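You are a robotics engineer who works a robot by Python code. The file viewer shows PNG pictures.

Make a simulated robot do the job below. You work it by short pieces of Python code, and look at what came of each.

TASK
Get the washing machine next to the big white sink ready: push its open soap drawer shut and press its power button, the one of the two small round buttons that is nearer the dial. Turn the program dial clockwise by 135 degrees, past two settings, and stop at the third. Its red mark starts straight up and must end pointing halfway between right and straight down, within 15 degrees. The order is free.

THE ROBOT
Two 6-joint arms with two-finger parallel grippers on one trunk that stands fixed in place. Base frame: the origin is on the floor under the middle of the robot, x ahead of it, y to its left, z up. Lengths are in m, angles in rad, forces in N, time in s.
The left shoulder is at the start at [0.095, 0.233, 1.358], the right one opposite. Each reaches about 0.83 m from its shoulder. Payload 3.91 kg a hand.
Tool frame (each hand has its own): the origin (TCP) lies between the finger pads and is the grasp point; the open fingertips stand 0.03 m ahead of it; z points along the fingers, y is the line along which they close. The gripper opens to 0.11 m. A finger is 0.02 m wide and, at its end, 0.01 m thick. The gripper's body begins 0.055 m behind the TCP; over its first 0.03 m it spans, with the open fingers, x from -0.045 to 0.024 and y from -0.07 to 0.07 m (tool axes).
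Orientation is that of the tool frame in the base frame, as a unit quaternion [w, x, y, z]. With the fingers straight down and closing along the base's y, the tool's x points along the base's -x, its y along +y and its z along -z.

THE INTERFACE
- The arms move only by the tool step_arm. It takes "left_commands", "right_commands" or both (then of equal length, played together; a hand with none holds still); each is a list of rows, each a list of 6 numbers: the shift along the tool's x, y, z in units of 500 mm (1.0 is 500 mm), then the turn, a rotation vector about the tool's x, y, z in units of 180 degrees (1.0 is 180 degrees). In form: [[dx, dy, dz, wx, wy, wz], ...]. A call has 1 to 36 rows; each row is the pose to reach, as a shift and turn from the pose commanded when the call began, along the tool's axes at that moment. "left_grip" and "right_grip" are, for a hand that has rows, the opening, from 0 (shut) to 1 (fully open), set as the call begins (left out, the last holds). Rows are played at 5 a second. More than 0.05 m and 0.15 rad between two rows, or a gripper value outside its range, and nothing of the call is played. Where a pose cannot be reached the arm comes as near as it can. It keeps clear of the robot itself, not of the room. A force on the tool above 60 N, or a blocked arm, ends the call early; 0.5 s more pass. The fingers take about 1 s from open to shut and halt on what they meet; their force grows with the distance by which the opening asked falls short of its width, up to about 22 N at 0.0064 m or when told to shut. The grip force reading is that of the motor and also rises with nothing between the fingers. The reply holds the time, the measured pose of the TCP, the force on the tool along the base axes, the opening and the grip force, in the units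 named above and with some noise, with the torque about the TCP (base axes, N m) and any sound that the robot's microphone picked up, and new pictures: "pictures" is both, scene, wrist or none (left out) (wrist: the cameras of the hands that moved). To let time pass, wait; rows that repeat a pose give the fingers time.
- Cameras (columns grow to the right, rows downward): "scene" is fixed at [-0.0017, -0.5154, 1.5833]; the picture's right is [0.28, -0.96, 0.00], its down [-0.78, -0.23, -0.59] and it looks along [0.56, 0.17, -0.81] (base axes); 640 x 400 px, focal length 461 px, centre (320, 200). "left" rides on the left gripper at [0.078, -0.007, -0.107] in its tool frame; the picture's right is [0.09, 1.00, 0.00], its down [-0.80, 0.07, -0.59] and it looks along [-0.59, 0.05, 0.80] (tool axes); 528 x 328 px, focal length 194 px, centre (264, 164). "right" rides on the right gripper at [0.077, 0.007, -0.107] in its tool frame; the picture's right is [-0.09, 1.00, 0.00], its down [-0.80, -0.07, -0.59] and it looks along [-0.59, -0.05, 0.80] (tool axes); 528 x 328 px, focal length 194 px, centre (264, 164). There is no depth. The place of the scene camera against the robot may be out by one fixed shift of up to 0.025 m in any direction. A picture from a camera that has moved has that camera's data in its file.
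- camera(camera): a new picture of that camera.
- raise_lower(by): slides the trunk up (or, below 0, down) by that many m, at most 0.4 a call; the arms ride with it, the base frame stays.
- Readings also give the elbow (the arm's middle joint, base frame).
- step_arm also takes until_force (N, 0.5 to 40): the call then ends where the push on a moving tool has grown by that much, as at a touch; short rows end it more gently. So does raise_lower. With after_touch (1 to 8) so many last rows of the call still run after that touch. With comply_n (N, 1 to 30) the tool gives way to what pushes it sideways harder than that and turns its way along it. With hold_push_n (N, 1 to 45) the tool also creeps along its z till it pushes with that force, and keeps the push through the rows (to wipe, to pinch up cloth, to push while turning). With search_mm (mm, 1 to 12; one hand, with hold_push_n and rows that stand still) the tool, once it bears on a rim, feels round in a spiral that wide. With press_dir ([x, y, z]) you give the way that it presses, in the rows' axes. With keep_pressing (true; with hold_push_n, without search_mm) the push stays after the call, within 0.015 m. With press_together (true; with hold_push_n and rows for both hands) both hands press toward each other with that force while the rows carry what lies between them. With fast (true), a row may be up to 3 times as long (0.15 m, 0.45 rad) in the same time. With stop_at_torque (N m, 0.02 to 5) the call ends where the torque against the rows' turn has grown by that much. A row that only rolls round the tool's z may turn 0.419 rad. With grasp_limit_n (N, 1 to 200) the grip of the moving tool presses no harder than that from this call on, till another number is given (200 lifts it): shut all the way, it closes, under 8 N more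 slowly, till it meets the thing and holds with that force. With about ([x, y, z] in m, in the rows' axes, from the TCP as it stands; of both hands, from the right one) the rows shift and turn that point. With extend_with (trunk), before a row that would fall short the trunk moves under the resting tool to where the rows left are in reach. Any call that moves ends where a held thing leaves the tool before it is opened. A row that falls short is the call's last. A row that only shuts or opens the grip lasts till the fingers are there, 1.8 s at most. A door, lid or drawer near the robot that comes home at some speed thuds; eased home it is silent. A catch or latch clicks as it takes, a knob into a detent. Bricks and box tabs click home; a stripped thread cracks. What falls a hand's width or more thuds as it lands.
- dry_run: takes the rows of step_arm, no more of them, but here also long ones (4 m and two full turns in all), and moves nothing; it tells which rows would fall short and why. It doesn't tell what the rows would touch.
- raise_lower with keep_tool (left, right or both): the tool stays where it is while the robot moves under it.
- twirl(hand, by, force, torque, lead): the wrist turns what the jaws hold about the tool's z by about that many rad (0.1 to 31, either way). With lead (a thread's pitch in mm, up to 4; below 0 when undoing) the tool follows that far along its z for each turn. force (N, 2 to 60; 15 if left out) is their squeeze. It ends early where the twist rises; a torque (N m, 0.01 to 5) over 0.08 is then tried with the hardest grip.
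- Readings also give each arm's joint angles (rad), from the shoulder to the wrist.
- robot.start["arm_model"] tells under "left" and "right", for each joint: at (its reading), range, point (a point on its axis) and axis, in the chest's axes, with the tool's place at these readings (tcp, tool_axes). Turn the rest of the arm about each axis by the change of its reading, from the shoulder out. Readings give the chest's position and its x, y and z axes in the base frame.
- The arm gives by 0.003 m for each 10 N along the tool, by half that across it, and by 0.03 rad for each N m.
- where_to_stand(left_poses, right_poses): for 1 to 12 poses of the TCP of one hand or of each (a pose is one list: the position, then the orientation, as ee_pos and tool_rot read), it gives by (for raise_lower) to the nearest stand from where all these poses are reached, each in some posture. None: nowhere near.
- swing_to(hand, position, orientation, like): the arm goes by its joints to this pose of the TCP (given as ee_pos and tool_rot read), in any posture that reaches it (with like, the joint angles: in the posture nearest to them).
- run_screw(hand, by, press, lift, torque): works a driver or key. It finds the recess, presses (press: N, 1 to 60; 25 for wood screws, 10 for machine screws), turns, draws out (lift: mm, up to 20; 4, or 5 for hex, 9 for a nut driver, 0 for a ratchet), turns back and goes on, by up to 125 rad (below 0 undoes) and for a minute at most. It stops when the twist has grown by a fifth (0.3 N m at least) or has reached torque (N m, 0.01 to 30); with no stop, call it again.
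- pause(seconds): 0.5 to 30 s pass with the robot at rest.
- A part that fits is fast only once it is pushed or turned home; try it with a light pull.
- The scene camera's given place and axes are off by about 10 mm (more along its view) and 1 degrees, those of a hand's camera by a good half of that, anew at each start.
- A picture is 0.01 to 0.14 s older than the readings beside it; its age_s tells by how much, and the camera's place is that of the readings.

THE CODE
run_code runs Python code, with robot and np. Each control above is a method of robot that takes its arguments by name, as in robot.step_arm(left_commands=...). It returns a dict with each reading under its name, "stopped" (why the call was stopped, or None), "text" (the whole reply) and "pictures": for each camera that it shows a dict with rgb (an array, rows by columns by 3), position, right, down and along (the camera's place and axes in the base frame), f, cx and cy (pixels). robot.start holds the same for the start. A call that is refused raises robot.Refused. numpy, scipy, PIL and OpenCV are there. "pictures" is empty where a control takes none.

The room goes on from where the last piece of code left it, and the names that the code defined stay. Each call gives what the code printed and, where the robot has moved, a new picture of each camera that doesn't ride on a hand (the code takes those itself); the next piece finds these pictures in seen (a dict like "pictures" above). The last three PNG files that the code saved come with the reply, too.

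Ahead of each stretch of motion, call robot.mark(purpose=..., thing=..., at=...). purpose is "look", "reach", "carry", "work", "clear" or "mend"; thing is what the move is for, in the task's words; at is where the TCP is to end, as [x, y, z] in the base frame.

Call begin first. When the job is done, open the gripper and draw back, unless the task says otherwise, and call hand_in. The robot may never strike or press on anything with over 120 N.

Request:
begin()

```text
The code runs in /workdir/runs/start0.
time: 0.0
left_ee_pos: [0.5959, -0.0684, 1.1119]
left_tool_rot: [-0.001, -0.001, 1.0, 0.0]
left_force: [-0.1, -1.6, -0.1]
left_ft_torque: [0.0, 0.0, -0.02]
left_gripper_width: 0.1102
left_grasp_force: 0.0
left_joint angles: [1.082, -0.367, 0.0, 0.995, -0.068, -2.021, 0.51]
left_elbow: [0.3581, 0.0654, 1.1939]
right_ee_pos: [0.3343, -0.381, 0.9237]
right_tool_rot: [-0.001, -0.001, 1.0, 0.001]
right_force: [-0.3, -0.1, -0.5]
right_ft_torque: [0.01, 0.03, 0.0]
right_gripper_width: 0.1101
right_grasp_force: 0.0
right_joint angles: [-0.141, 0.597, 0.0, 2.033, 0.611, -1.815, 0.227]
right_elbow: [0.0511, -0.4306, 1.0606]
trunk travel left (down, up): [-0.844, 0.096]
chest position: [0.0054, -0.0029, 1.3487]
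chest axes: [[1.0, 0.0004, -0.0035], [-0.0004, 1.0, 0.0022], [0.0035, -0.0022, 1.0]]
at 0 s; pictures: scene
```

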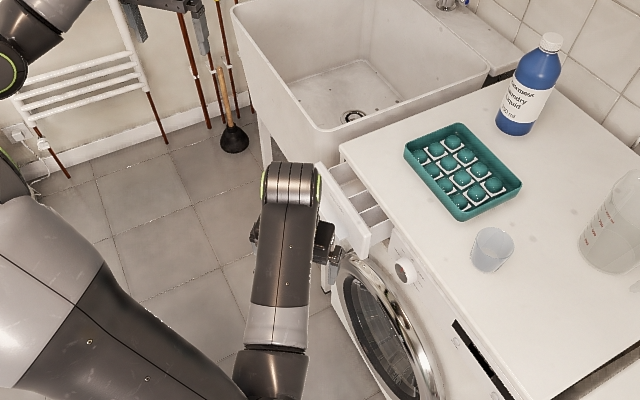

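```python
from PIL import Image
import json
print({k:v for k,v in robot.start.items() if k not in('pictures','text')})
P={}
for c in ['scene','left','right']:
    r=robot.camera(camera=c)
    p=r['pictures'][c]; P[c]=p
    print(c,{k:v for k,v in p.items() if k!='rgb'})
    im=Image.fromarray(p['rgb']); im.resize((im.width*2,im.height*2),Image.LANCZOS).save(c+'.png')
```

```text
{'stopped': None, 'time': 0.0, 'left_ee_pos': [0.5959, -0.0684, 1.1119], 'left_tool_rot': [-0.001, -0.001, 1.0, 0.0], 'left_force': [-0.1, -1.6, -0.1], 'left_ft_torque': [0.0, 0.0, -0.02], 'left_gripper_width': 0.1102, 'left_grasp_force': 0.0, 'left_joint angles': [1.082, -0.367, 0.0, 0.995, -0.068, -2.021, 0.51], 'left_elbow': [0.3581, 0.0654, 1.1939], 'right_ee_pos': [0.3343, -0.381, 0.9237], 'right_tool_rot': [-0.001, -0.001, 1.0, 0.001], 'right_force': [-0.3, -0.1, -0.5], 'right_ft_torque': [0.01, 0.03, 0.0], 'right_gripper_width': 0.1101, 'right_grasp_force': 0.0, 'right_joint angles': [-0.141, 0.597, 0.0, 2.033, 0.611, -1.815, 0.227], 'right_elbow': [0.0511, -0.4306, 1.0606], 'trunk travel left (down, up)': [-0.844, 0.096], 'chest position': [0.0054, -0.0029, 1.3487], 'chest axes': [[1.0, 0.0004, -0.0035], [-0.0004, 1.0, 0.0022], [0.0035, -0.0022, 1.0]], 'arm_model': {'left': {'at': [1.0828, -0.36722, 0.0, 0.99501, -0.06789, -2.02161, 0.50894], 'range': [[-1.15192, 2.96706], [-0.40143, 2.56563], [0.0, 0.0], [0.03491, 2.51327], [-2.86234, 2.86234], [-2.00713, 2.00713], [-3.00197, 3.00197]], 'point': [[0.0753, 0.168, 0.0001], [0.0905, 0.2357, 0.0089], [0.1663, 0.1867, -0.0447], [0.3526, 0.0678, -0.1525], [0.4324, 0.0219, -0.1293], [0.587, -0.0641, -0.0422], [0.5873, -0.0643, -0.0972]], 'axis': [[0.0009, -0.9695, -0.2452], [0.4658, -0.2166, 0.858], [0.0, 0.0, 0.0], [-0.5114, -0.8571, 0.0612],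 [-0.7839, 0.4362, -0.4419], [-0.4864, -0.8738, 0.0003], [-0.0059, 0.0037, 1.0]], 'slides': [False, False, False, False, False, False, False], 'tcp': [0.5881, -0.0648, -0.2322], 'tool_axes': [[-1.0, -0.0011, -0.0059], [-0.0011, 1.0, -0.0037], [0.0059, -0.0037, -1.0]]}, 'right': {'at': [-0.14067, 0.5962, 0.0, 2.03418, 0.61156, -1.81567, 0.22654], 'range': [[-1.15192, 2.96706], [-0.40143, 2.56563], [0.0, 0.0], [0.03491, 2.51327], [-2.86234, 2.86234], [-2.00713, 2.00713], [-3.00197, 3.00197]], 'point': [[0.0753, -0.162, 0.0008], [0.0728, -0.232, 0.0011], [0.0593, -0.2909, -0.0847], [0.0475, -0.429, -0.2877], [0.1416, -0.419, -0.2806], [0.3277, -0.3757, -0.2319], [0.3281, -0.3759, -0.2869]], 'axis': [[-0.0009, -0.9684, 0.2496], [-0.9906, 0.035, 0.1323], [0.0, 0.0, 0.0], [0.0456, -0.8271, 0.5602], [0.9438, 0.2194, 0.2472], [0.2253, -0.9743, 0.0048], [0.0058, -0.0036, -1.0]], 'slides': [False, False, False, False, False, False, False], 'tcp': [0.3288, -0.3764, -0.4219], 'tool_axes': [[-1.0, -0.0007, -0.0058], [-0.0007, 1.0, -0.0036], [0.0058, -0.0036, -1.0]]}}}
scene {'position': array([-0.0017, -0.5154,  1.5833]), 'right': array([ 0.2827, -0.9592,  0.    ]), 'down': array([-0.776 , -0.2287, -0.5878]), 'along': array([ 0.5639,  0.1662, -0.809 ]), 'f': 460.9, 'cx': 320.0, 'cy': 200.0, 'age_s': 0.07}
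left {'position': array([ 0.5178, -0.0753,  1.2201]), 'right': array([-0.088 ,  0.9961,  0.0019]), 'down': array([0.8028, 0.0698, 0.5923]), 'along': array([ 0.5899,  0.0536, -0.8057]), 'f': 193.9, 'cx': 264.0, 'cy': 164.0, 'age_s': 0.088}
right {'position': array([ 0.2578, -0.3732,  1.0295]), 'right': array([0.0867, 0.9962, 0.0016]), 'down': array([ 0.8021, -0.0708,  0.5929]), 'along': array([ 0.5908, -0.0502, -0.8053]), 'f': 193.9, 'cx': 264.0, 'cy': 164.0, 'age_s': 0.09}
at 0 s; pictures: scene.png, left.png, right.png
```

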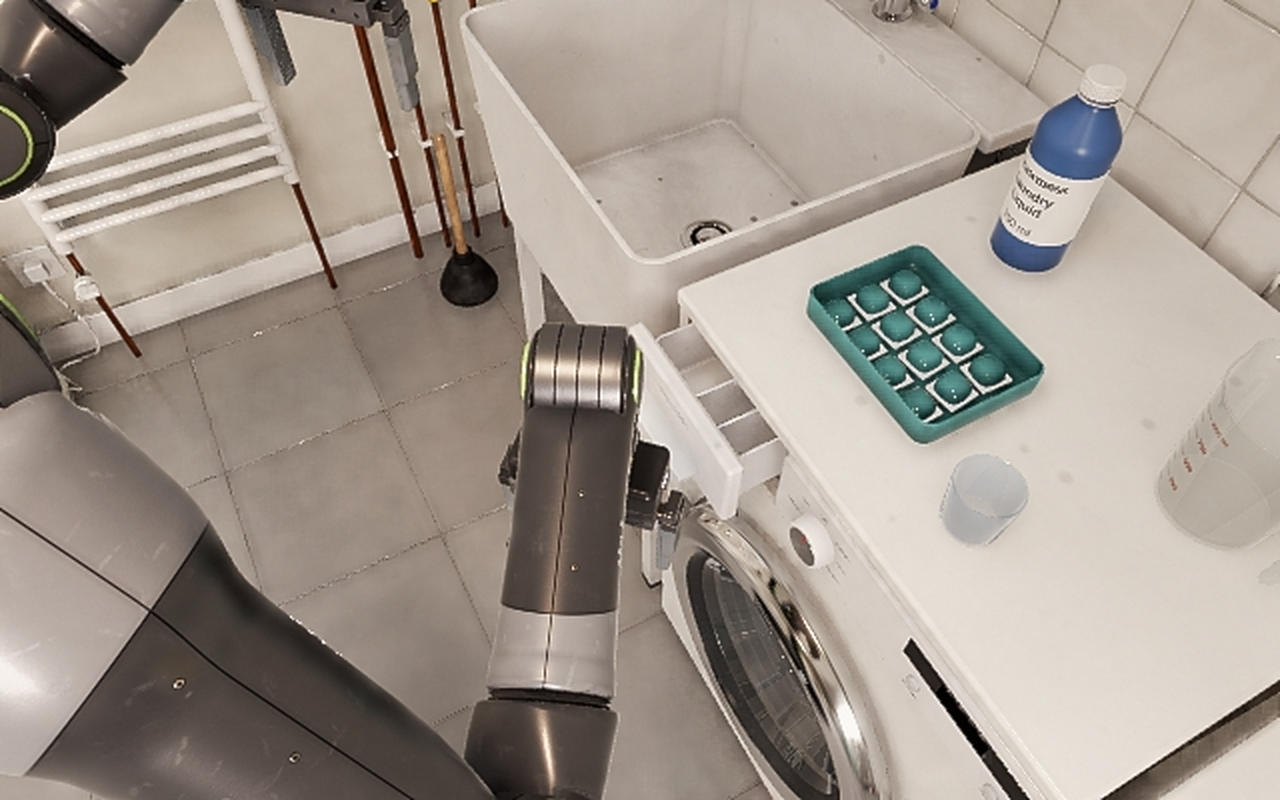

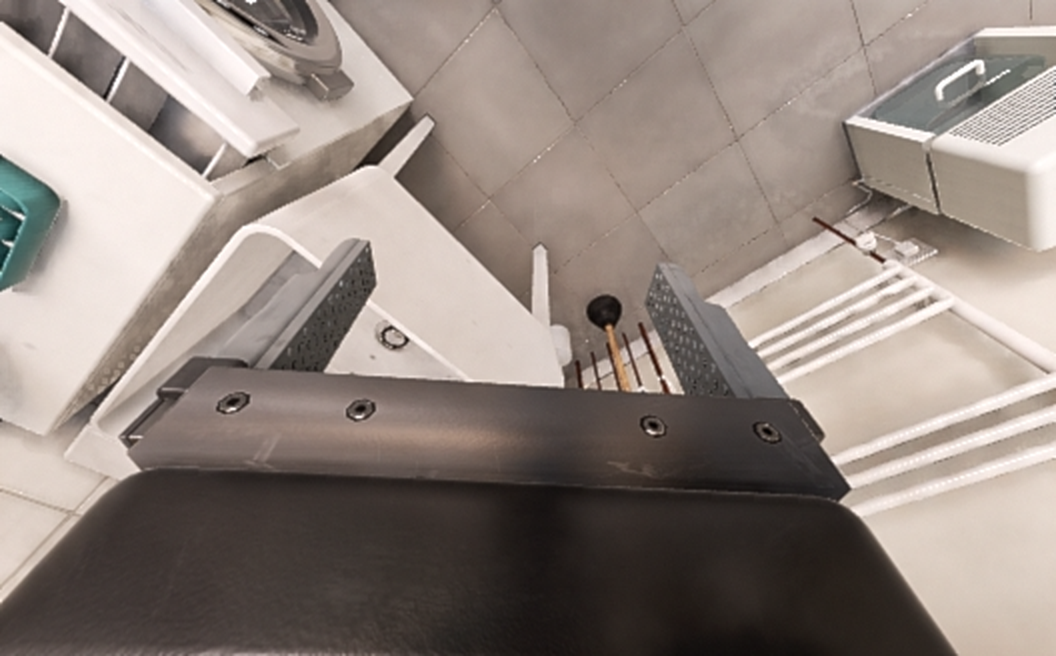

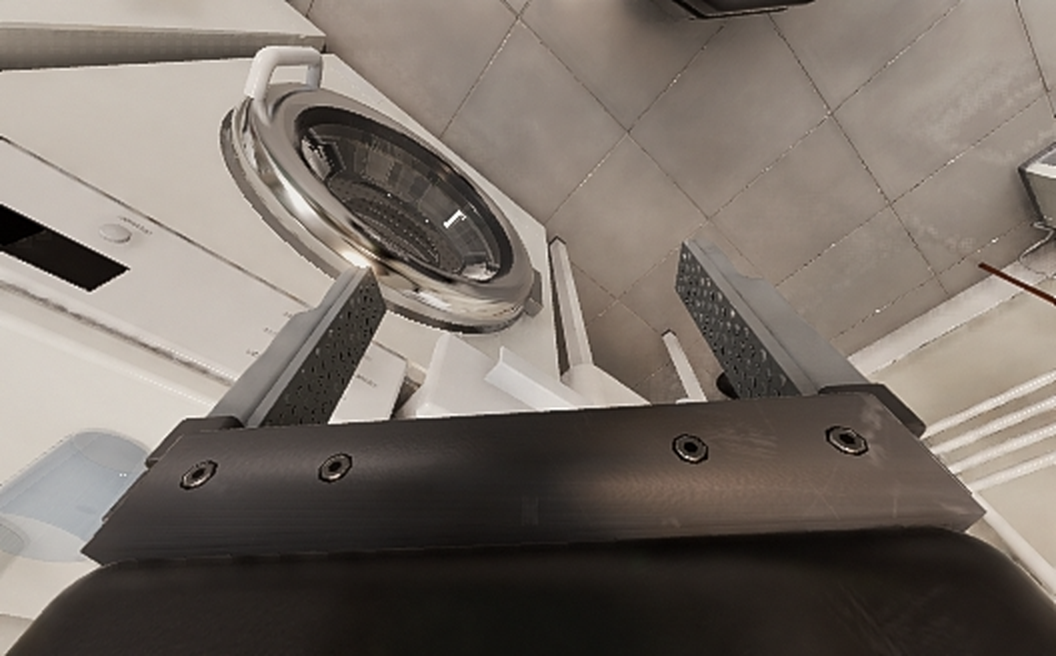

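```python
import cv2
from scipy.spatial.transform import Rotation as Rot
def ray(p,u,v):
    d=np.array(p['along'])+np.array(p['right'])*(u-p['cx'])/p['f']+np.array(p['down'])*(v-p['cy'])/p['f']
    return np.array(p['position']),d/np.linalg.norm(d)
def tri(*obs):
    A=np.zeros((3,3));b=np.zeros(3);rs=[ray(*o) for o in obs]
    for o,d in rs:
        M=np.eye(3)-np.outer(d,d);A+=M;b+=M@o
    x=np.linalg.solve(A,b)
    return x,[float(np.linalg.norm(np.cross(x-o,d))) for o,d in rs]
def onplane(p,u,v,pt,n):
    o,d=ray(p,u,v);n=np.array(n);return o+d*((np.array(pt)-o)@n)/(d@n)
def proj(p,x):
    d=np.array(x)-p['position'];z=d@p['along'];return np.array([p['cx']+p['f']*(d@p['right'])/z,p['cy']+p['f']*(d@p['down'])/z])
def crop(p,box,s,name,grid=10):
    from PIL import ImageDraw
    im=Image.fromarray(p['rgb']).crop(box);im=im.resize((im.width*s,im.height*s),Image.BICUBIC)
    d=ImageDraw.Draw(im)
    for x in range((box[0]//grid+1)*grid,box[2],grid):
        d.line([((x-box[0])*s,0),((x-box[0])*s,8)],fill=(255,0,0));d.text(((x-box[0])*s-8,10),str(x),fill=(255,0,0))
    for y in range((box[1]//grid+1)*grid,box[3],grid):
        d.line([(0,(y-box[1])*s),(8,(y-box[1])*s)],fill=(255,0,0));d.text((10,(y-box[1])*s-5),str(y),fill=(255,0,0))
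    im.save(name)
crop(P['scene'],(300,130,440,300),7,'a.png')
crop(P['scene'],(380,240,560,400),6,'b.png')
crop(P['right'],(0,50,300,220),4,'c.png',20)
print(tri((P['scene'],340,145),(P['left'],109,98)))
print(tri((P['scene'],456,342),(P['right'],57,117)))
```

```text
(array([ 0.66425102, -0.36283433,  0.84424718]), [0.0024162163281577108, 0.002416216328157784])
(array([ 0.33691809, -0.66963269,  0.77089563]), [0.0033850420248772296, 0.003385042024877293])
at 0 s; pictures: a.png, b.png, c.png
```

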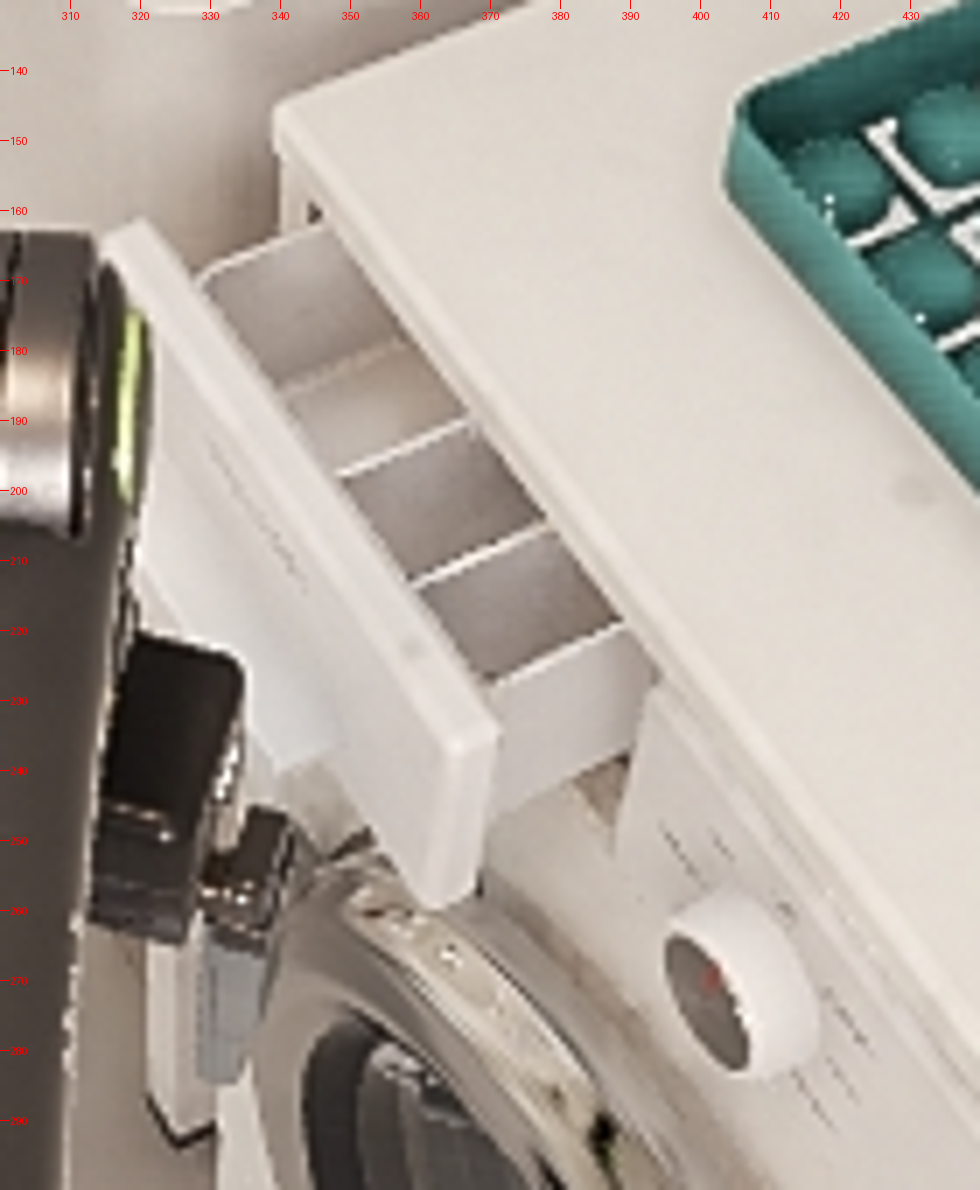

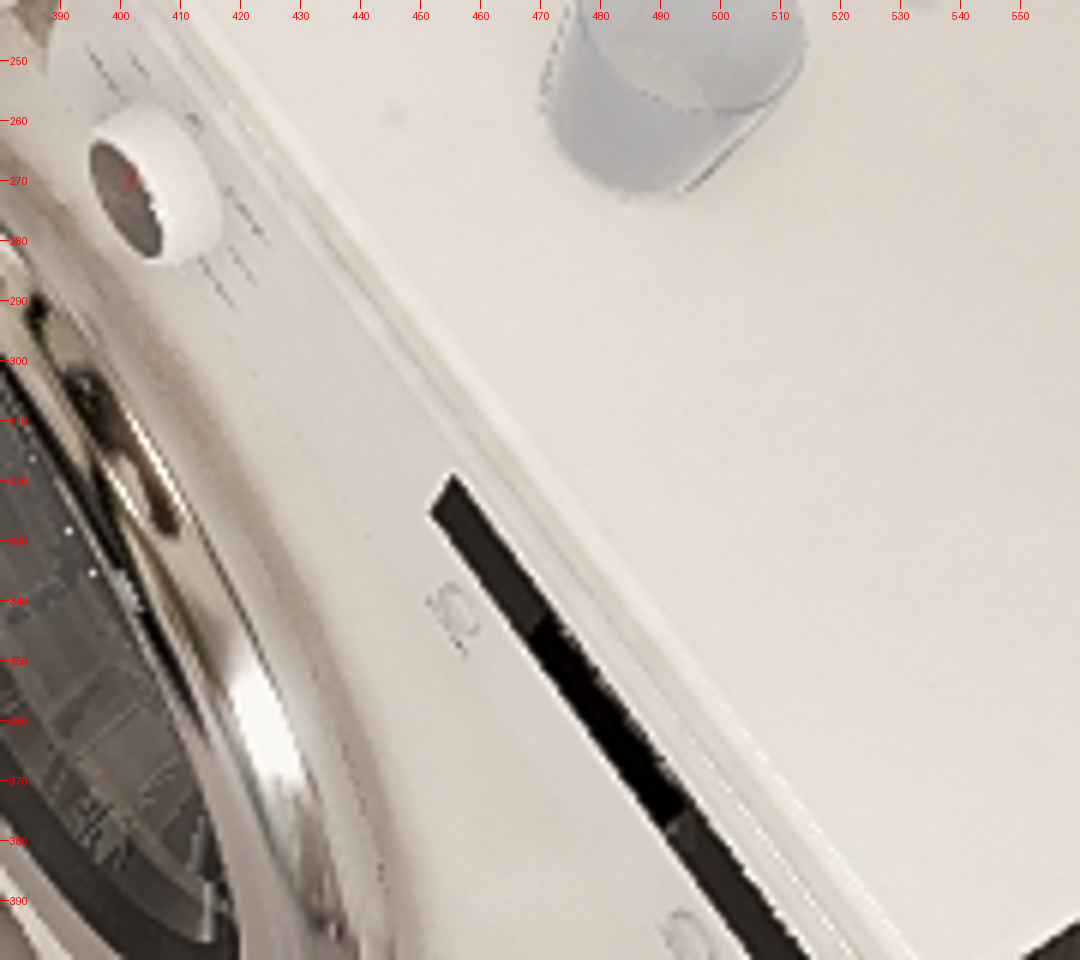

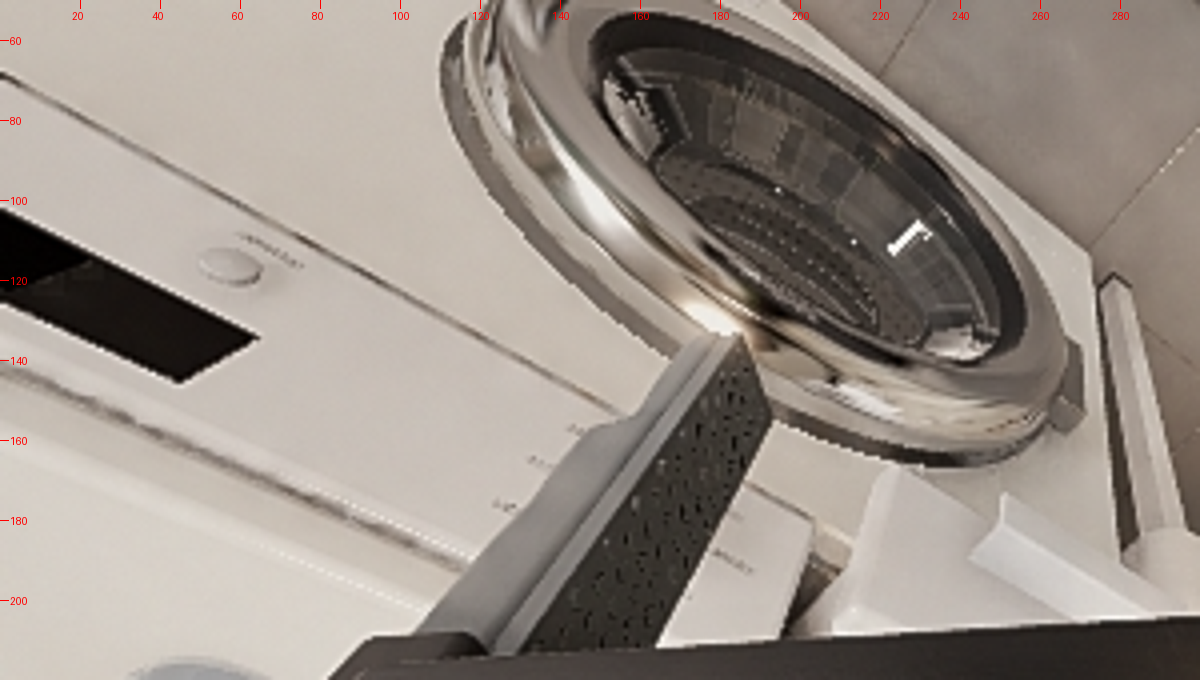

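```python
np.set_printoptions(precision=4,suppress=True)
S,L,R_=P['scene'],P['left'],P['right']
Z=np.array([0,0,1.])
for z in (0.845,):
    a=onplane(S,339.5,145.5,[0,0,z],Z);b=onplane(S,532,399,[0,0,z],Z);c=onplane(S,480,90,[0,0,z],Z)
    print(a,b,c,np.degrees(np.arctan2(*(a-b)[[1,0]])),np.degrees(np.arctan2(*(c-a)[[1,0]])))
    a=onplane(L,109,98,[0,0,z],Z);b=onplane(L,0,11,[0,0,z],Z);c=onplane(L,25,216,[0,0,z],Z)
    print(a,b,c,np.degrees(np.arctan2(*(a-b)[[1,0]])),np.degrees(np.arctan2(*(c-a)[[1,0]])))
    a=onplane(R_,105,202,[0,0,z],Z);b=onplane(R_,0,160,[0,0,z],Z)
    print(a,b,np.degrees(np.arctan2(*(a-b)[[1,0]])))
    a=onplane(R_,155,153,[0,0,.74],Z);b=onplane(R_,0,68.5,[0,0,.74],Z)
    print(a,b,np.degrees(np.arctan2(*(a-b)[[1,0]])))
print('disp top',tri((S,455.5,319),(R_,45,146)))
print('disp bot',tri((S,451.5,325.3),(R_,65,134.3)))
print('button',tri((S,456,342),(R_,57.5,116)))
print('drawer right bottom front',tri((S,360,259.5),(R_,223,166)))
print('drawer right top front',tri((S,364.5,236),(R_,211,204)))
print('lip right',tri((S,340,240.5),(R_,250.5,173.5)))
print('panel corner',tri((S,387.5,252),(R_,203,179)))
crop(L,(0,0,220,130),5,'a.png',20)
```

```text
[ 0.6648 -0.363   0.845 ] [ 0.2476 -0.775   0.845 ] [ 0.9337 -0.6393  0.845 ] 44.64192843352005 -45.7805616468892
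[ 0.6617 -0.3603  0.845 ] [ 0.5402 -0.4745  0.845 ] [ 1.0457 -0.7429  0.845 ] 43.24741414185355 -44.89773488704536
[ 0.4387 -0.6086  0.845 ] [ 0.3605 -0.6895  0.845 ] 45.94828724507859
[ 0.429  -0.5822  0.74  ] [ 0.2783 -0.7344  0.74  ] 45.283190258201074
disp top (array([ 0.3558, -0.6543,  0.821 ]), [0.002845485154272457, 0.002845485154272599])
disp bot (array([ 0.3559, -0.6545,  0.7906]), [0.002552169294781222, 0.0025521692947811894])
button (array([ 0.3367, -0.6698,  0.7695]), [0.0027008940303286126, 0.002700894030328489])
drawer right bottom front (array([ 0.459 , -0.4647,  0.7507]), [0.0011778293870493095, 0.0011778293870491742])
drawer right top front (array([ 0.4599, -0.4667,  0.8404]), [0.0005295149175857715, 0.0005295149175858457])
lip right (array([ 0.4876, -0.4161,  0.7483]), [0.0035447907088972564, 0.003544790708897234])
panel corner (array([ 0.4991, -0.5155,  0.7365]), [7.936194227951622e-05, 7.936194227957715e-05])
at 0 s; pictures: a.png
```

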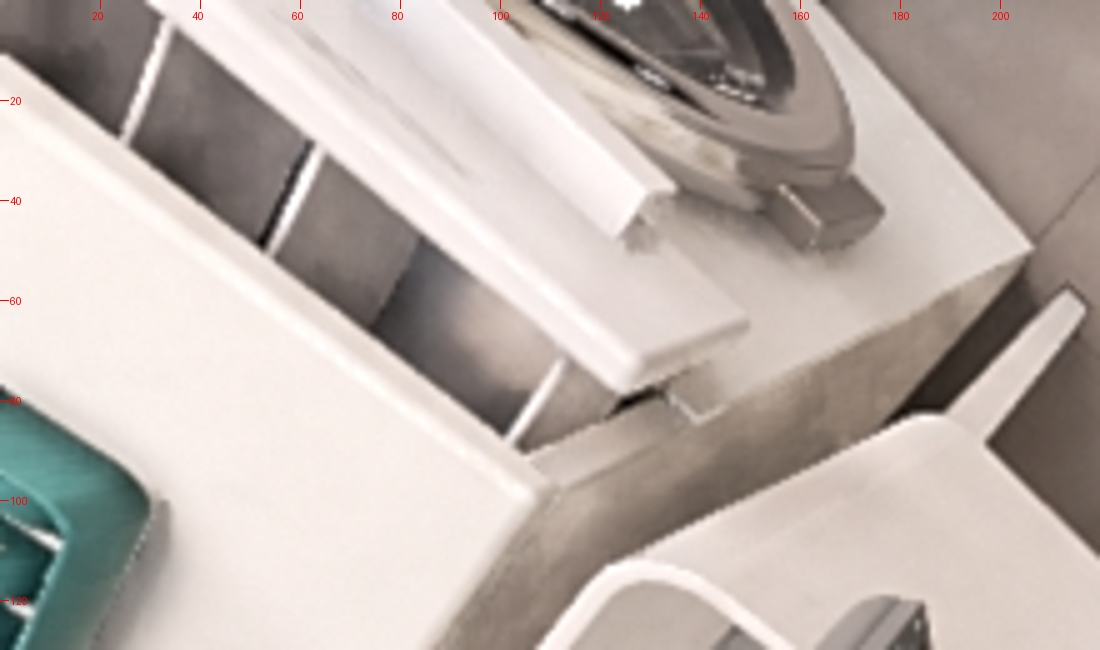

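```python
ang=np.radians(45)
T=np.array([np.cos(ang),np.sin(ang),0]);N=np.array([np.sin(ang),-np.cos(ang),0])
def W(d,s,z): return N*d+T*s+Z*z
def M(x): x=np.array(x);return np.array([x@N,x@T,x[2]])
print('drawer left top',M(tri((S,314.5,163.5),(L,127.5,71.5))[0]))
print('drawer left top back',M(tri((S,320,161),(L,124.5,78.5))[0]))
for d in (0.685,0.69,0.695): print('dial',M(onplane(S,401,273,W(d,0,0),N)))
print('btn2',M(onplane(S,494.5,396.5,W(.712,0,0),N)))
print('lip L',M(onplane(L,123.5,47,W(.654,0,0),N)))
R0=np.column_stack([-Z,T,N]);print(np.linalg.det(R0))
def q(Rm):
    x,y,z,w=Rot.from_matrix(Rm).as_quat();return [w,x,y,z]
def Rq(qq): return Rot.from_quat([qq[1],qq[2],qq[3],qq[0]]).as_matrix()
def roll(a): return R0@Rot.from_rotvec([0,0,np.radians(a)]).as_matrix()
poses=[list(W(.57,.095,.805))+q(R0),list(W(.69,.095,.805))+q(R0),list(W(.62,-.07,.785))+q(R0),list(W(.68,-.07,.785))+q(R0),list(W(.68,-.07,.785))+q(roll(135)),list(W(.69,-.235,.77))+q(roll(135))]
print(robot.where_to_stand(right_poses=[[float(v) for v in p] for p in poses]))
am=robot.start['arm_model']['right']
def fk(j):
    Rm=np.eye(3);t=np.zeros(3);pts=[]
    for i in range(7):
        ax=np.array(am['axis'][i]);p=np.array(am['point'][i])
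        pts.append(Rm@p+t)
        if np.linalg.norm(ax)<.5: continue
        Ri=Rot.from_rotvec(ax/np.linalg.norm(ax)*(j[i]-am['at'][i])).as_matrix()
        t=Rm@(p-Ri@p)+t;Rm=Rm@Ri
    return Rm@np.array(am['tcp'])+t,Rm@np.array(am['tool_axes']).T,pts
from scipy.optimize import least_squares
C0=np.array(robot.start['chest position'])
def ik(p,Rm,dz,j0):
    def f(j):
        a,b,_=fk(j);return np.r_[a+C0+Z*dz-p,0.3*Rot.from_matrix(b@Rm.T).as_rotvec(),j[2]]
    r=least_squares(f,j0);return r.x,np.linalg.norm(r.fun)
from scipy.spatial.transform import Slerp
for dz in(-.12,-.2,-.3):
    print('dz',dz);j=np.array(am['at']);p0=np.array(robot.start['right_ee_pos'])+Z*dz;Ra=Rq(robot.start['right_tool_rot'])
    for ps in poses:
        p1=np.array(ps[:3]);Rb=Rq(ps[3:]);sl=Slerp([0,1],Rot.from_matrix([Ra,Rb]));mn=9
        for u in np.linspace(0,1,20):
            j,e=ik(p0+(p1-p0)*u,sl(u).as_matrix(),dz,j);mn=min(mn,abs(j[5]))
        print(j,round(e,4),round(mn,2),M(fk(j)[2][3]+C0+Z*dz));p0=p1;Ra=Rb
```

```text
drawer left top [0.662  0.2078 0.827 ]
drawer left top back [0.6774 0.2099 0.8259]
dial [ 0.685  -0.0908  0.8077]
dial [ 0.69   -0.0865  0.7957]
dial [ 0.695  -0.0823  0.7836]
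btn2 [ 0.712  -0.3406  0.7597]
lip L [0.654  0.1686 0.7808]
1.0
{'stopped': None, 'text': 'by: -0.2', 'by': -0.2, 'pictures': {}}
dz -0.12
[-0.1341 -0.1119  0.      1.497  -1.8855 -0.7804  1.8566] 0.0 0.64 [ 0.1783 -0.0996  0.8821]
[ 0.1105  0.1279 -0.      1.2395 -1.6564 -0.7933  1.879 ] 0.0 0.78 [ 0.2978 -0.0971  0.8872]
[-0.3061  0.2598  0.      1.5135 -1.6836 -0.7598  2.0884] 0.0 0.76 [ 0.2213 -0.2352  0.902 ]
[-0.1838  0.3554  0.      1.374  -1.6098 -0.7421  2.1156] 0.0 0.74 [ 0.2768 -0.2277  0.9041]
[-0.1838  0.3554  0.      1.3734 -1.6103 -0.7421  4.4727] 0.0 0.74 [ 0.2768 -0.2277  0.9041]
[-0.3501  0.595   0.      1.1904 -1.7479 -0.7472  4.9852] 0.0 0.74 [ 0.2897 -0.3158  0.9536]
dz -0.2
[-0.1651 -0.1508 -0.      1.799  -1.6344 -0.7136  1.4646] 0.0 0.69 [ 0.1616 -0.0969  0.8047]
[ 0.0773  0.1525  0.      1.5551 -1.3548 -0.8041  1.4834] 0.0 0.71 [ 0.2957 -0.1118  0.8066]
[-0.3689  0.3306 -0.      1.83   -1.3511 -0.7836  1.7251] 0.0 0.78 [ 0.2215 -0.2662  0.8354]
[-0.2504  0.4451 -0.      1.6941 -1.255  -0.7843  1.7522] 0.0 0.78 [ 0.2804 -0.2637  0.84  ]
[-0.2505  0.4451  0.      1.6936 -1.2555 -0.7842  4.1092] 0.0 0.78 [ 0.2803 -0.2637  0.84  ]
[-0.4937  0.7458 -0.      1.5345 -1.3648 -0.7767  4.6783] 0.0 0.78 [ 0.2903 -0.3681  0.9211]
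dz -0.3
[-0.1115 -0.1887 -0.      2.1017 -1.2874 -0.7598  0.9423] 0.0 0.76 [ 0.1659 -0.0746  0.7056]
[ 0.1207  0.2103  0.      1.8476 -1.0346 -0.9394  1.0797] 0.0 0.76 [ 0.3206 -0.1142  0.7127]
[-0.3786  0.4877 -0.      2.1548 -0.985  -0.9697  1.3823] 0.0 0.94 [ 0.2569 -0.3019  0.7578]
[-0.2692  0.6243  0.      2.0073 -0.8887 -0.9748  1.4511] 0.0 0.97 [ 0.3168 -0.3031  0.7727]
[-0.2695  0.6242 -0.      2.007  -0.8891 -0.9745  3.8079] 0.0 0.97 [ 0.3167 -0.3032  0.7727]
[-0.6605  1.0455  0.      1.8533 -0.9825 -0.9732  4.5286] 0.0 0.97 [ 0.3277 -0.4181  0.9159]
at 0 s; pictures: scene
```

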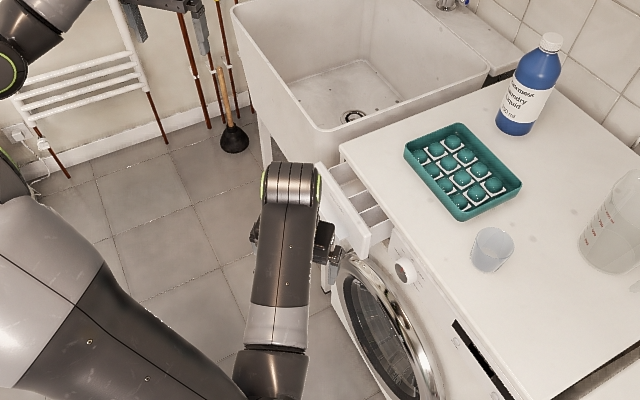

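```python
poses=[list(W(.58,.09,.805))+q(roll(-90)),list(W(.69,.09,.805))+q(roll(-90)),list(W(.62,-.08,.785))+q(roll(-90)),list(W(.68,-.08,.785))+q(roll(-90)),list(W(.68,-.08,.785))+q(roll(45)),list(W(.69,-.235,.77))+q(roll(45))]
poses=[[float(v) for v in p] for p in poses]
print(robot.where_to_stand(right_poses=poses)['text'])
for p in poses: print(robot.where_to_stand(right_poses=[p])['text'])
for dz in(-.13,):
    print('dz',dz);j=np.array(am['at']);p0=np.array(robot.start['right_ee_pos'])+Z*dz;Ra=Rq(robot.start['right_tool_rot'])
    for ps in poses[:1]:
        p1=np.array(ps[:3]);Rb=Rq(ps[3:]);sl=Slerp([0,1],Rot.from_matrix([Ra,Rb]))
        print(np.degrees(Rot.from_matrix(Ra.T@Rb).magnitude()))
        for u in np.linspace(0,1,12):
            j,e=ik(p0+(p1-p0)*u,sl(u).as_matrix(),dz,j)
            print(j,round(e,4),fk(j)[2][3]+C0+Z*dz,fk(j)[2][5]+C0+Z*dz)
# sink rim
print('sink corner',M(tri((S,322,132),(L,122,113))[0]))
print('left hand',M(robot.start['left_ee_pos']))
```

```text
by: -0.2
by: -0.1
by: -0.2
by: -0.1
by: -0.2
by: -0.2
by: -0.2
dz -0.13
98.5200454435922
[-0.1393  0.5982  0.      2.0184  0.619  -1.8099  0.2188] 0.0 [ 0.0534 -0.4325  0.9314] [ 0.3347 -0.3814  0.9837]
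[-0.1215  0.488   0.      2.0525  0.3695 -1.8471  0.1014] 0.0 [ 0.0583 -0.3996  0.911 ] [ 0.336  -0.353   0.9828]
[-0.1133  0.3703  0.      2.0699  0.1109 -1.8335 -0.0432] 0.0 [ 0.0605 -0.3623  0.8937] [ 0.3362 -0.3258  0.9779]
[-0.1151  0.2529  0.      2.0697 -0.1363 -1.7597 -0.186 ] 0.0 [ 0.0595 -0.3232  0.8811] [ 0.3356 -0.3004  0.9691]
[-0.1255  0.1437  0.      2.0519 -0.3565 -1.633  -0.3005] 0.0 [ 0.056  -0.2857  0.8737] [ 0.3344 -0.2773  0.9567]
[-0.141   0.0496  0.      2.0173 -0.5483 -1.4714 -0.3721] 0.0 [ 0.0511 -0.2529  0.8708] [ 0.3331 -0.2571  0.941 ]
[-0.1574 -0.0242  0.      1.9672 -0.7226 -1.2957 -0.3957] 0.0 [ 0.0461 -0.2269  0.8709] [ 0.3319 -0.24    0.9224]
[-0.1701 -0.0754  0.      1.9029 -0.896  -1.1248 -0.3688] 0.0 [ 0.0425 -0.2089  0.8721] [ 0.3311 -0.2266  0.9015]
[-0.1755 -0.1043 -0.      1.8261 -1.0861 -0.9746 -0.2885] 0.0 [ 0.0412 -0.1988  0.8731] [ 0.3313 -0.217   0.8786]
[-0.1713 -0.1133  0.      1.7382 -1.306  -0.8588 -0.1536] 0.0 [ 0.0429 -0.1957  0.8733] [ 0.3325 -0.2113  0.8546]
[-0.1564 -0.1061  0.      1.6401 -1.557  -0.7884  0.0279] 0.0 [ 0.0479 -0.1984  0.8725] [ 0.3351 -0.2097  0.8298]
[-0.1305 -0.0865 -0.      1.5324 -1.8222 -0.7694  0.2327] 0.0 [ 0.0565 -0.2054  0.8712] [ 0.3394 -0.2121  0.805 ]
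sink corner [0.7051 0.2479 0.8714]
left hand [0.4697 0.373  1.1119]
at 0 s; pictures: scene
```

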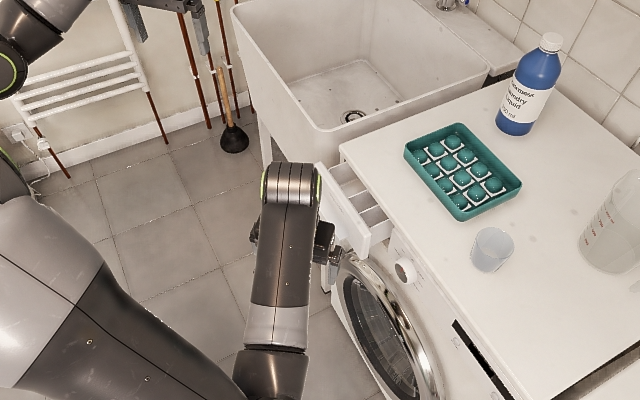

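```python
def mk_rows(p0,Ra,poses):
    return [[float(v) for v in np.r_[Ra.T@(p-p0)/.5,Rot.from_matrix(Ra.T@Rm).as_rotvec()/np.pi]] for p,Rm in poses]
def ease(n): u=np.arange(1,n+1)/n;return .5*u+.5*(.5-.5*np.cos(np.pi*u))
def line(p0,Ra,p1,Rb,n):
    sl=Slerp([0,1],Rot.from_matrix([Ra,Rb]));return [(p0+(p1-p0)*u,sl(min(u,1)).as_matrix()) for u in ease(n)]
def state(r): return np.array(r['right_ee_pos']),Rq(r['right_tool_rot'])
def show(r):
    p,Rm=state(r)
    print('t',r['time'],'stopped',r['stopped'],'dsz',M(p),'rot',np.degrees(Rot.from_matrix(R0.T@Rm).as_rotvec()),'F',M(r['right_force']),'Tq',M(r['right_ft_torque']),'w',r['right_gripper_width'],r['right_grasp_force'],r['right_joint angles'],{k:v for k,v in r.items() if 'sound' in k or 'hear' in k})
robot.mark(purpose='reach',thing='soap drawer',at=[float(v) for v in W(.575,.10,.805)])
r=robot.raise_lower(by=-0.2);show(r)
p0,Ra=state(r)
rows=mk_rows(p0,Ra,line(p0,Ra,W(.575,.10,.805),roll(-90),16))
dr=robot.dry_run(right_commands=rows);print(dr['text'])
```

```text
t 3.0 stopped None dsz [ 0.5049 -0.0303  0.7249] rot [-35.3278  85.0485 -35.2282] F [ 0.2121 -0.3536 -0.2   ] Tq [ 0.0071 -0.0354  0.02  ] w 0.1101 0.2 [-0.138, 0.597, 0.0, 2.035, 0.614, -1.819, 0.229] {}
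every row is in reach
at 3 s; pictures: scene
```

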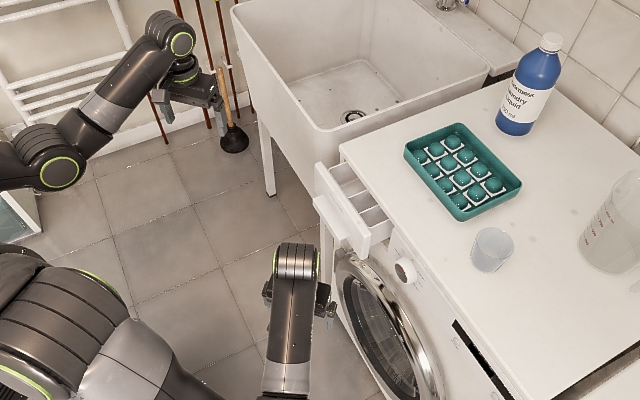

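```python
S2=seen['scene'];L2=robot.camera(camera='left')['pictures']['left']
r=robot.step_arm(right_commands=rows,right_grip=0.0,pictures='both');show(r);print(r['text'])
cp,cR=W(.575,.10,.805),roll(-90)
R2=r['pictures']['right']
crop(R2,(0,0,528,328),3,'a.png',20)
crop(robot.camera(camera='left')['pictures']['left'],(0,0,528,328),2,'b.png',20)
crop(r['pictures']['scene'],(260,130,440,300),6,'c.png')
```

```text
t 7.3 stopped None dsz [0.5752 0.0983 0.8043] rot [ -0.1298   0.1741 -89.8321] F [-0.      0.5657  0.    ] Tq [-0.0071  0.0071  0.02  ] w 0.0 17.5 [-0.15, -0.145, 0.0, 1.798, -1.621, -0.723, -0.117] {}
time: 7.3
left_ee_pos: [0.5959, -0.0684, 0.9114]
left_tool_rot: [-0.001, -0.001, 1.0, 0.001]
left_force: [0.5, -0.5, -0.7]
left_ft_torque: [0.01, -0.01, -0.01]
left_gripper_width: 0.1102
left_grasp_force: 0.0
left_joint angles: [1.087, -0.368, 0.0, 0.986, -0.066, -2.018, 0.513]
left_elbow: [0.355, 0.0649, 0.999]
right_ee_pos: [0.4762, -0.3372, 0.8043]
right_tool_rot: [0.271, -0.27, 0.655, -0.652]
right_force: [0.4, 0.4, 0.0]
right_ft_torque: [0.0, 0.01, 0.02]
right_gripper_width: 0.0
right_grasp_force: 17.5
right_joint angles: [-0.15, -0.145, 0.0, 1.798, -1.621, -0.723, -0.117]
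right_elbow: [0.049, -0.186, 0.8021]
right joints allow a turn about the tool's z of: [3.142, -2.793]
trunk travel left (down, up): [-0.644, 0.296]
chest position: [0.0034, -0.002, 1.148]
chest axes: [[1.0, 0.0, -0.0035], [0.0, 1.0, 0.0011], [0.0035, -0.0011, 1.0]]
at 7 s; pictures: scene, a.png, b.png, c.png
```

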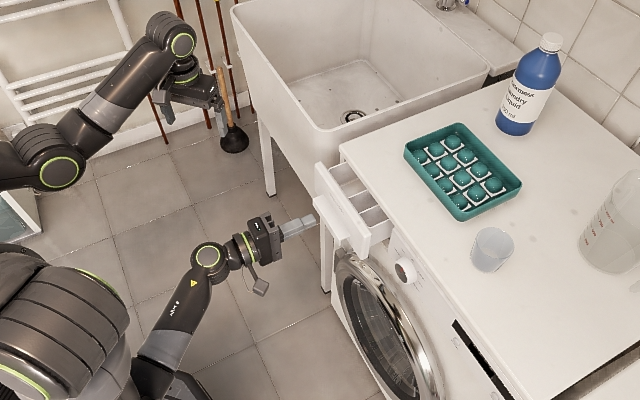

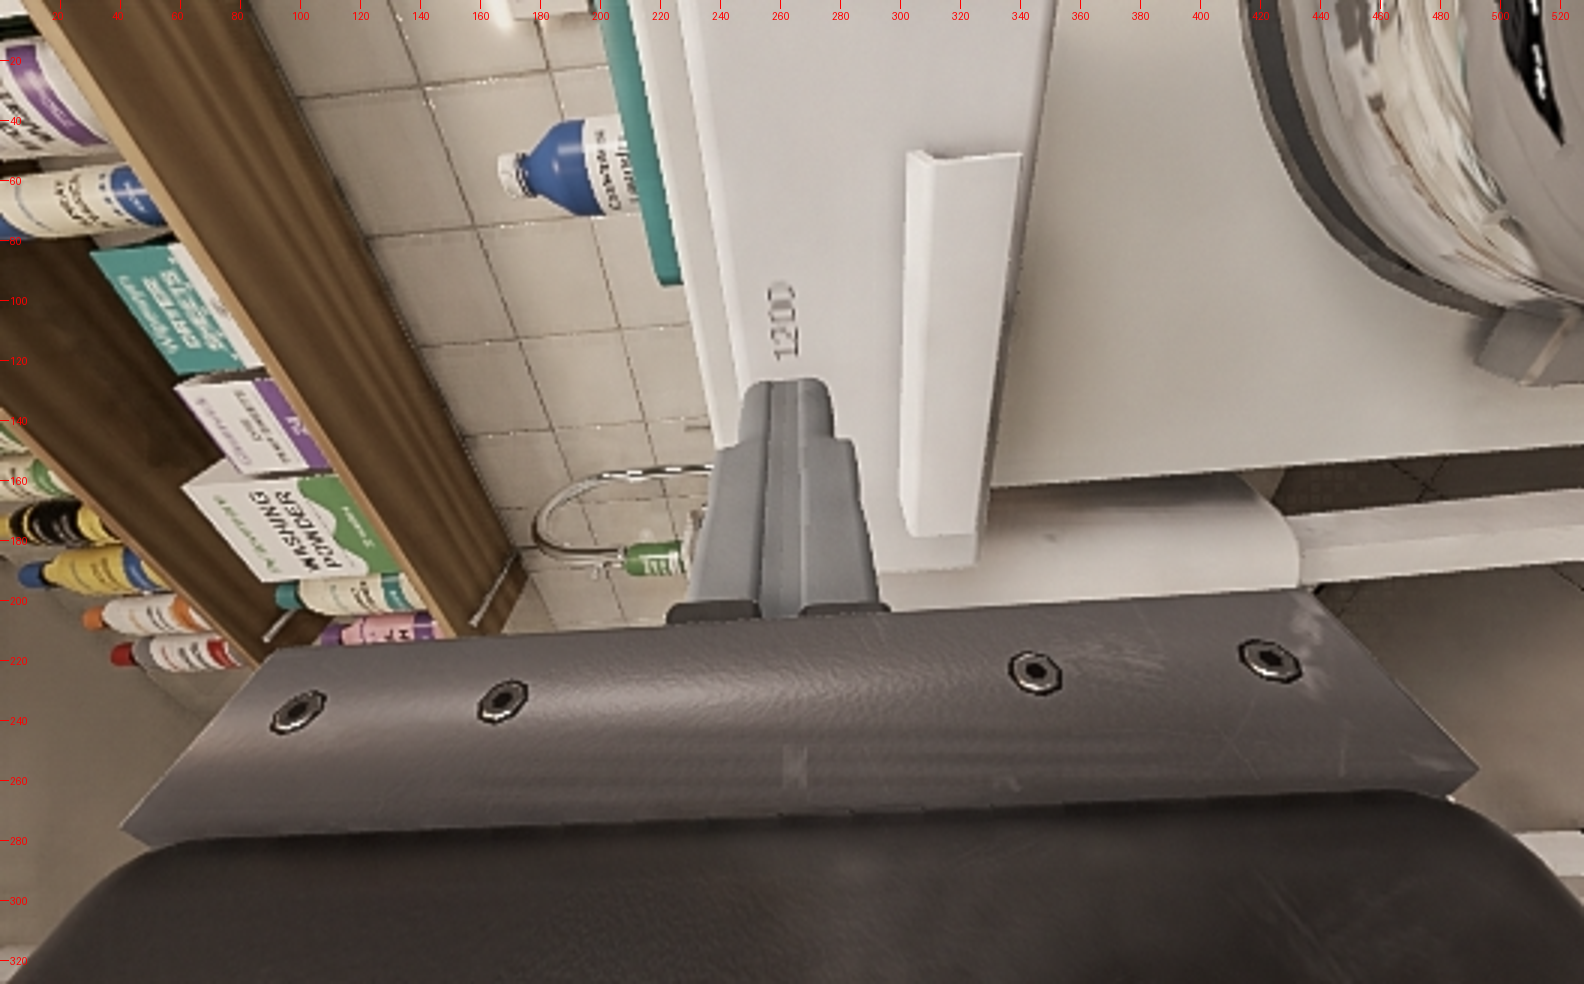

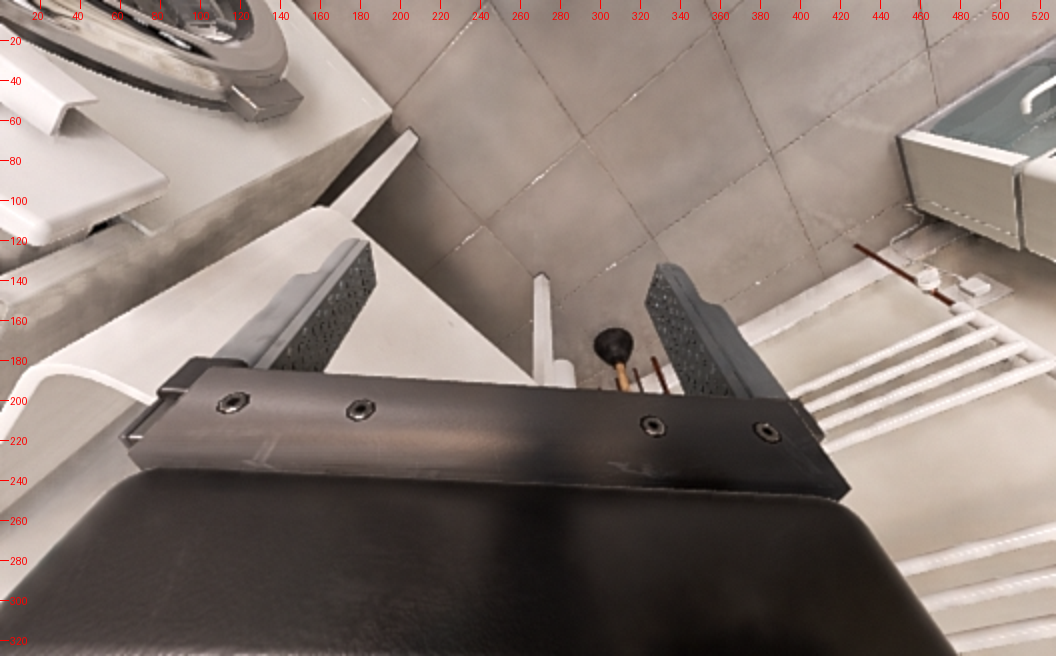

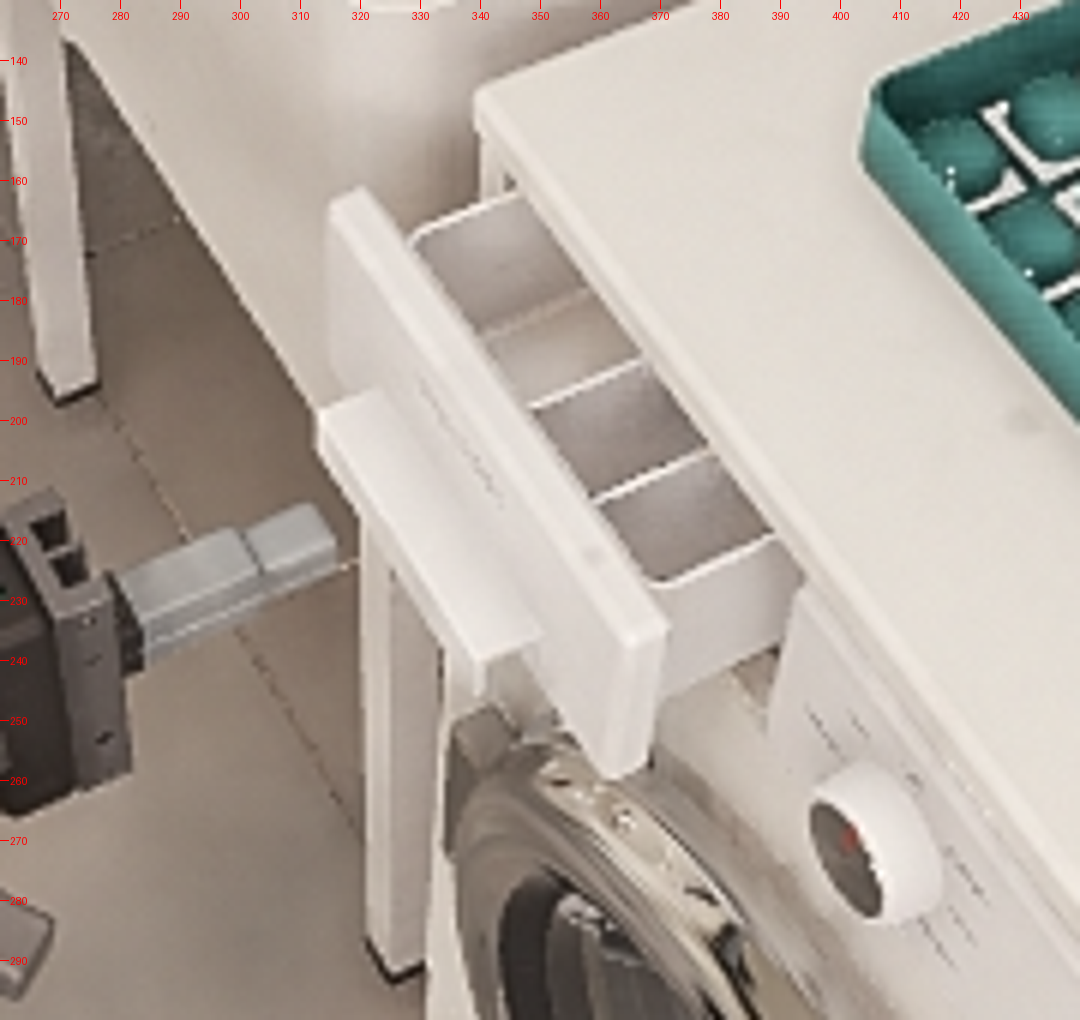

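```python
def pt(name,*o): x,e=tri(*o);print(name,M(x),np.round(e,4));return x
pt('drawer left bottom',(L,149.5,64),(L2,84,89),(R2,325,189))
pt('drawer left top',(L,127.5,71.5),(L2,17,112),(S,314.5,163.5))
pt('lip left bottom front',(L,135.5,38),(L2,49,50),(R2,325,178))
pt('lip right bottom front',(R_,250.5,173.5),(R2,340.5,51),(S,339.5,246))
pt('lip right top back',(R_,243,189),(R2,302,50.5),(S,350.5,235.5))
for uv in [(243,100),(232,20),(262,100),(302,50.5),(301,160),(350,10),(331,160)]: print(uv,M(onplane(R2,*uv,W(.66,0,0),N)))
print('tip in scene',proj(S,W(.605,.0983-.01,.8143)),proj(S,W(.605,.0983+.01,.8143)))
print('tip in wrist',proj(R2,W(.6052,.0983-.01,.8043)))
```

```text
drawer left bottom [0.6644 0.2092 0.7345] [0.0023 0.0031 0.005 ]
drawer left top [0.662  0.2078 0.8287] [0.0012 0.0018 0.001 ]
lip left bottom front [0.6383 0.1666 0.745 ] [0.0017 0.0037 0.0047]
lip right bottom front [0.6362 0.0458 0.744 ] [0.0039 0.0025 0.0023]
lip right top back [0.6596 0.0458 0.7683] [0.0035 0.0022 0.0015]
(243, 100) [0.66   0.0813 0.8236]
(232, 20) [0.66   0.0181 0.8225]
(262, 100) [0.66  0.083 0.805]
(302, 50.5) [0.66   0.0441 0.767 ]
(301, 160) [0.66   0.1591 0.7652]
(350, 10) [0.66   0.0202 0.7308]
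(331, 160) [0.66   0.1624 0.7293]
tip in scene [317.5841 217.9289] [312.8937 210.7253]
tip in wrist [263.1137 130.0341]
at 7 s; pictures: none, as the robot has not moved
```

```python
cp=W(.575,.099,.8045)
def go(p1,Rb=None,n=5,lin=False,**kw):
    global cp,cR
    Rb=cR if Rb is None else Rb
    if lin:
        sl=Slerp([0,1],Rot.from_matrix([cR,Rb]));ps=[(cp+(p1-cp)*u,sl(u).as_matrix()) for u in np.arange(1,n+1)/n]
    else: ps=line(cp,cR,p1,Rb,n)
    r=robot.step_arm(right_commands=mk_rows(cp,cR,ps),**kw)
    if r['stopped']: cp,cR=state(r)
    else: cp,cR=p1,Rb
    show(r);return r
robot.mark(purpose='reach',thing='soap drawer',at=[float(v) for v in W(.618,.105,.798)])
r=go(W(.618,.105,.798),n=4)
robot.mark(purpose='work',thing='soap drawer',at=[float(v) for v in W(.685,.105,.798)])
r=go(W(.70,.105,.798),n=20,lin=True,until_force=15,pictures='both');print(r['text'])
R3=r['pictures']['right']
crop(R3,(0,0,528,328),3,'a.png',20)
L3=robot.camera(camera='left')['pictures']['left'];crop(L3,(0,0,200,200),5,'b.png',20)
crop(r['pictures']['scene'],(280,130,460,300),6,'c.png')
```

```text
t 8.5 stopped None dsz [0.6185 0.1047 0.7975] rot [ -0.1298   0.1741 -89.8321] F [ 0.6364 -0.3536  0.1   ] Tq [-0.0141  0.0141 -0.01  ] w 0.0 16.7 [-0.049, -0.033, 0.0, 1.693, -1.527, -0.775, -0.103] {}
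t 12.9 stopped None dsz [0.6942 0.1039 0.7983] rot [  0.1744  -0.061  -90.062 ] F [-13.7886   0.0707   0.4   ] Tq [-0.0071  0.0071  0.03  ] w 0.0 17.4 [0.103, 0.147, 0.0, 1.51, -1.393, -0.803, -0.051] {'heard': 'click'}
time: 12.9
left_ee_pos: [0.595, -0.0685, 0.9131]
left_tool_rot: [-0.001, -0.001, 1.0, 0.0]
left_force: [-1.0, -0.4, 0.5]
left_ft_torque: [0.0, 0.0, 0.0]
left_gripper_width: 0.1102
left_grasp_force: 0.0
left_joint angles: [1.087, -0.368, 0.0, 0.986, -0.066, -2.018, 0.511]
left_elbow: [0.3579, 0.0667, 0.9955]
right_ee_pos: [0.5643, -0.4174, 0.7983]
right_tool_rot: [-0.27, 0.27, -0.652, 0.654]
right_force: [-9.7, 9.8, 0.4]
right_ft_torque: [0.0, 0.01, 0.03]
right_gripper_width: 0.0
right_grasp_force: 17.4
right_joint angles: [0.103, 0.147, 0.0, 1.51, -1.393, -0.803, -0.051]
right_elbow: [0.1362, -0.2837, 0.809]
right joints allow a turn about the tool's z of: [2.967, -2.967]
trunk travel left (down, up): [-0.644, 0.296]
chest position: [0.0029, 0.0004, 1.1496]
chest axes: [[1.0, 0.0002, -0.0023], [-0.0002, 1.0, -0.0001], [0.0023, 0.0001, 1.0]]
heard: click
at 13 s; pictures: scene, a.png, b.png, c.png
```

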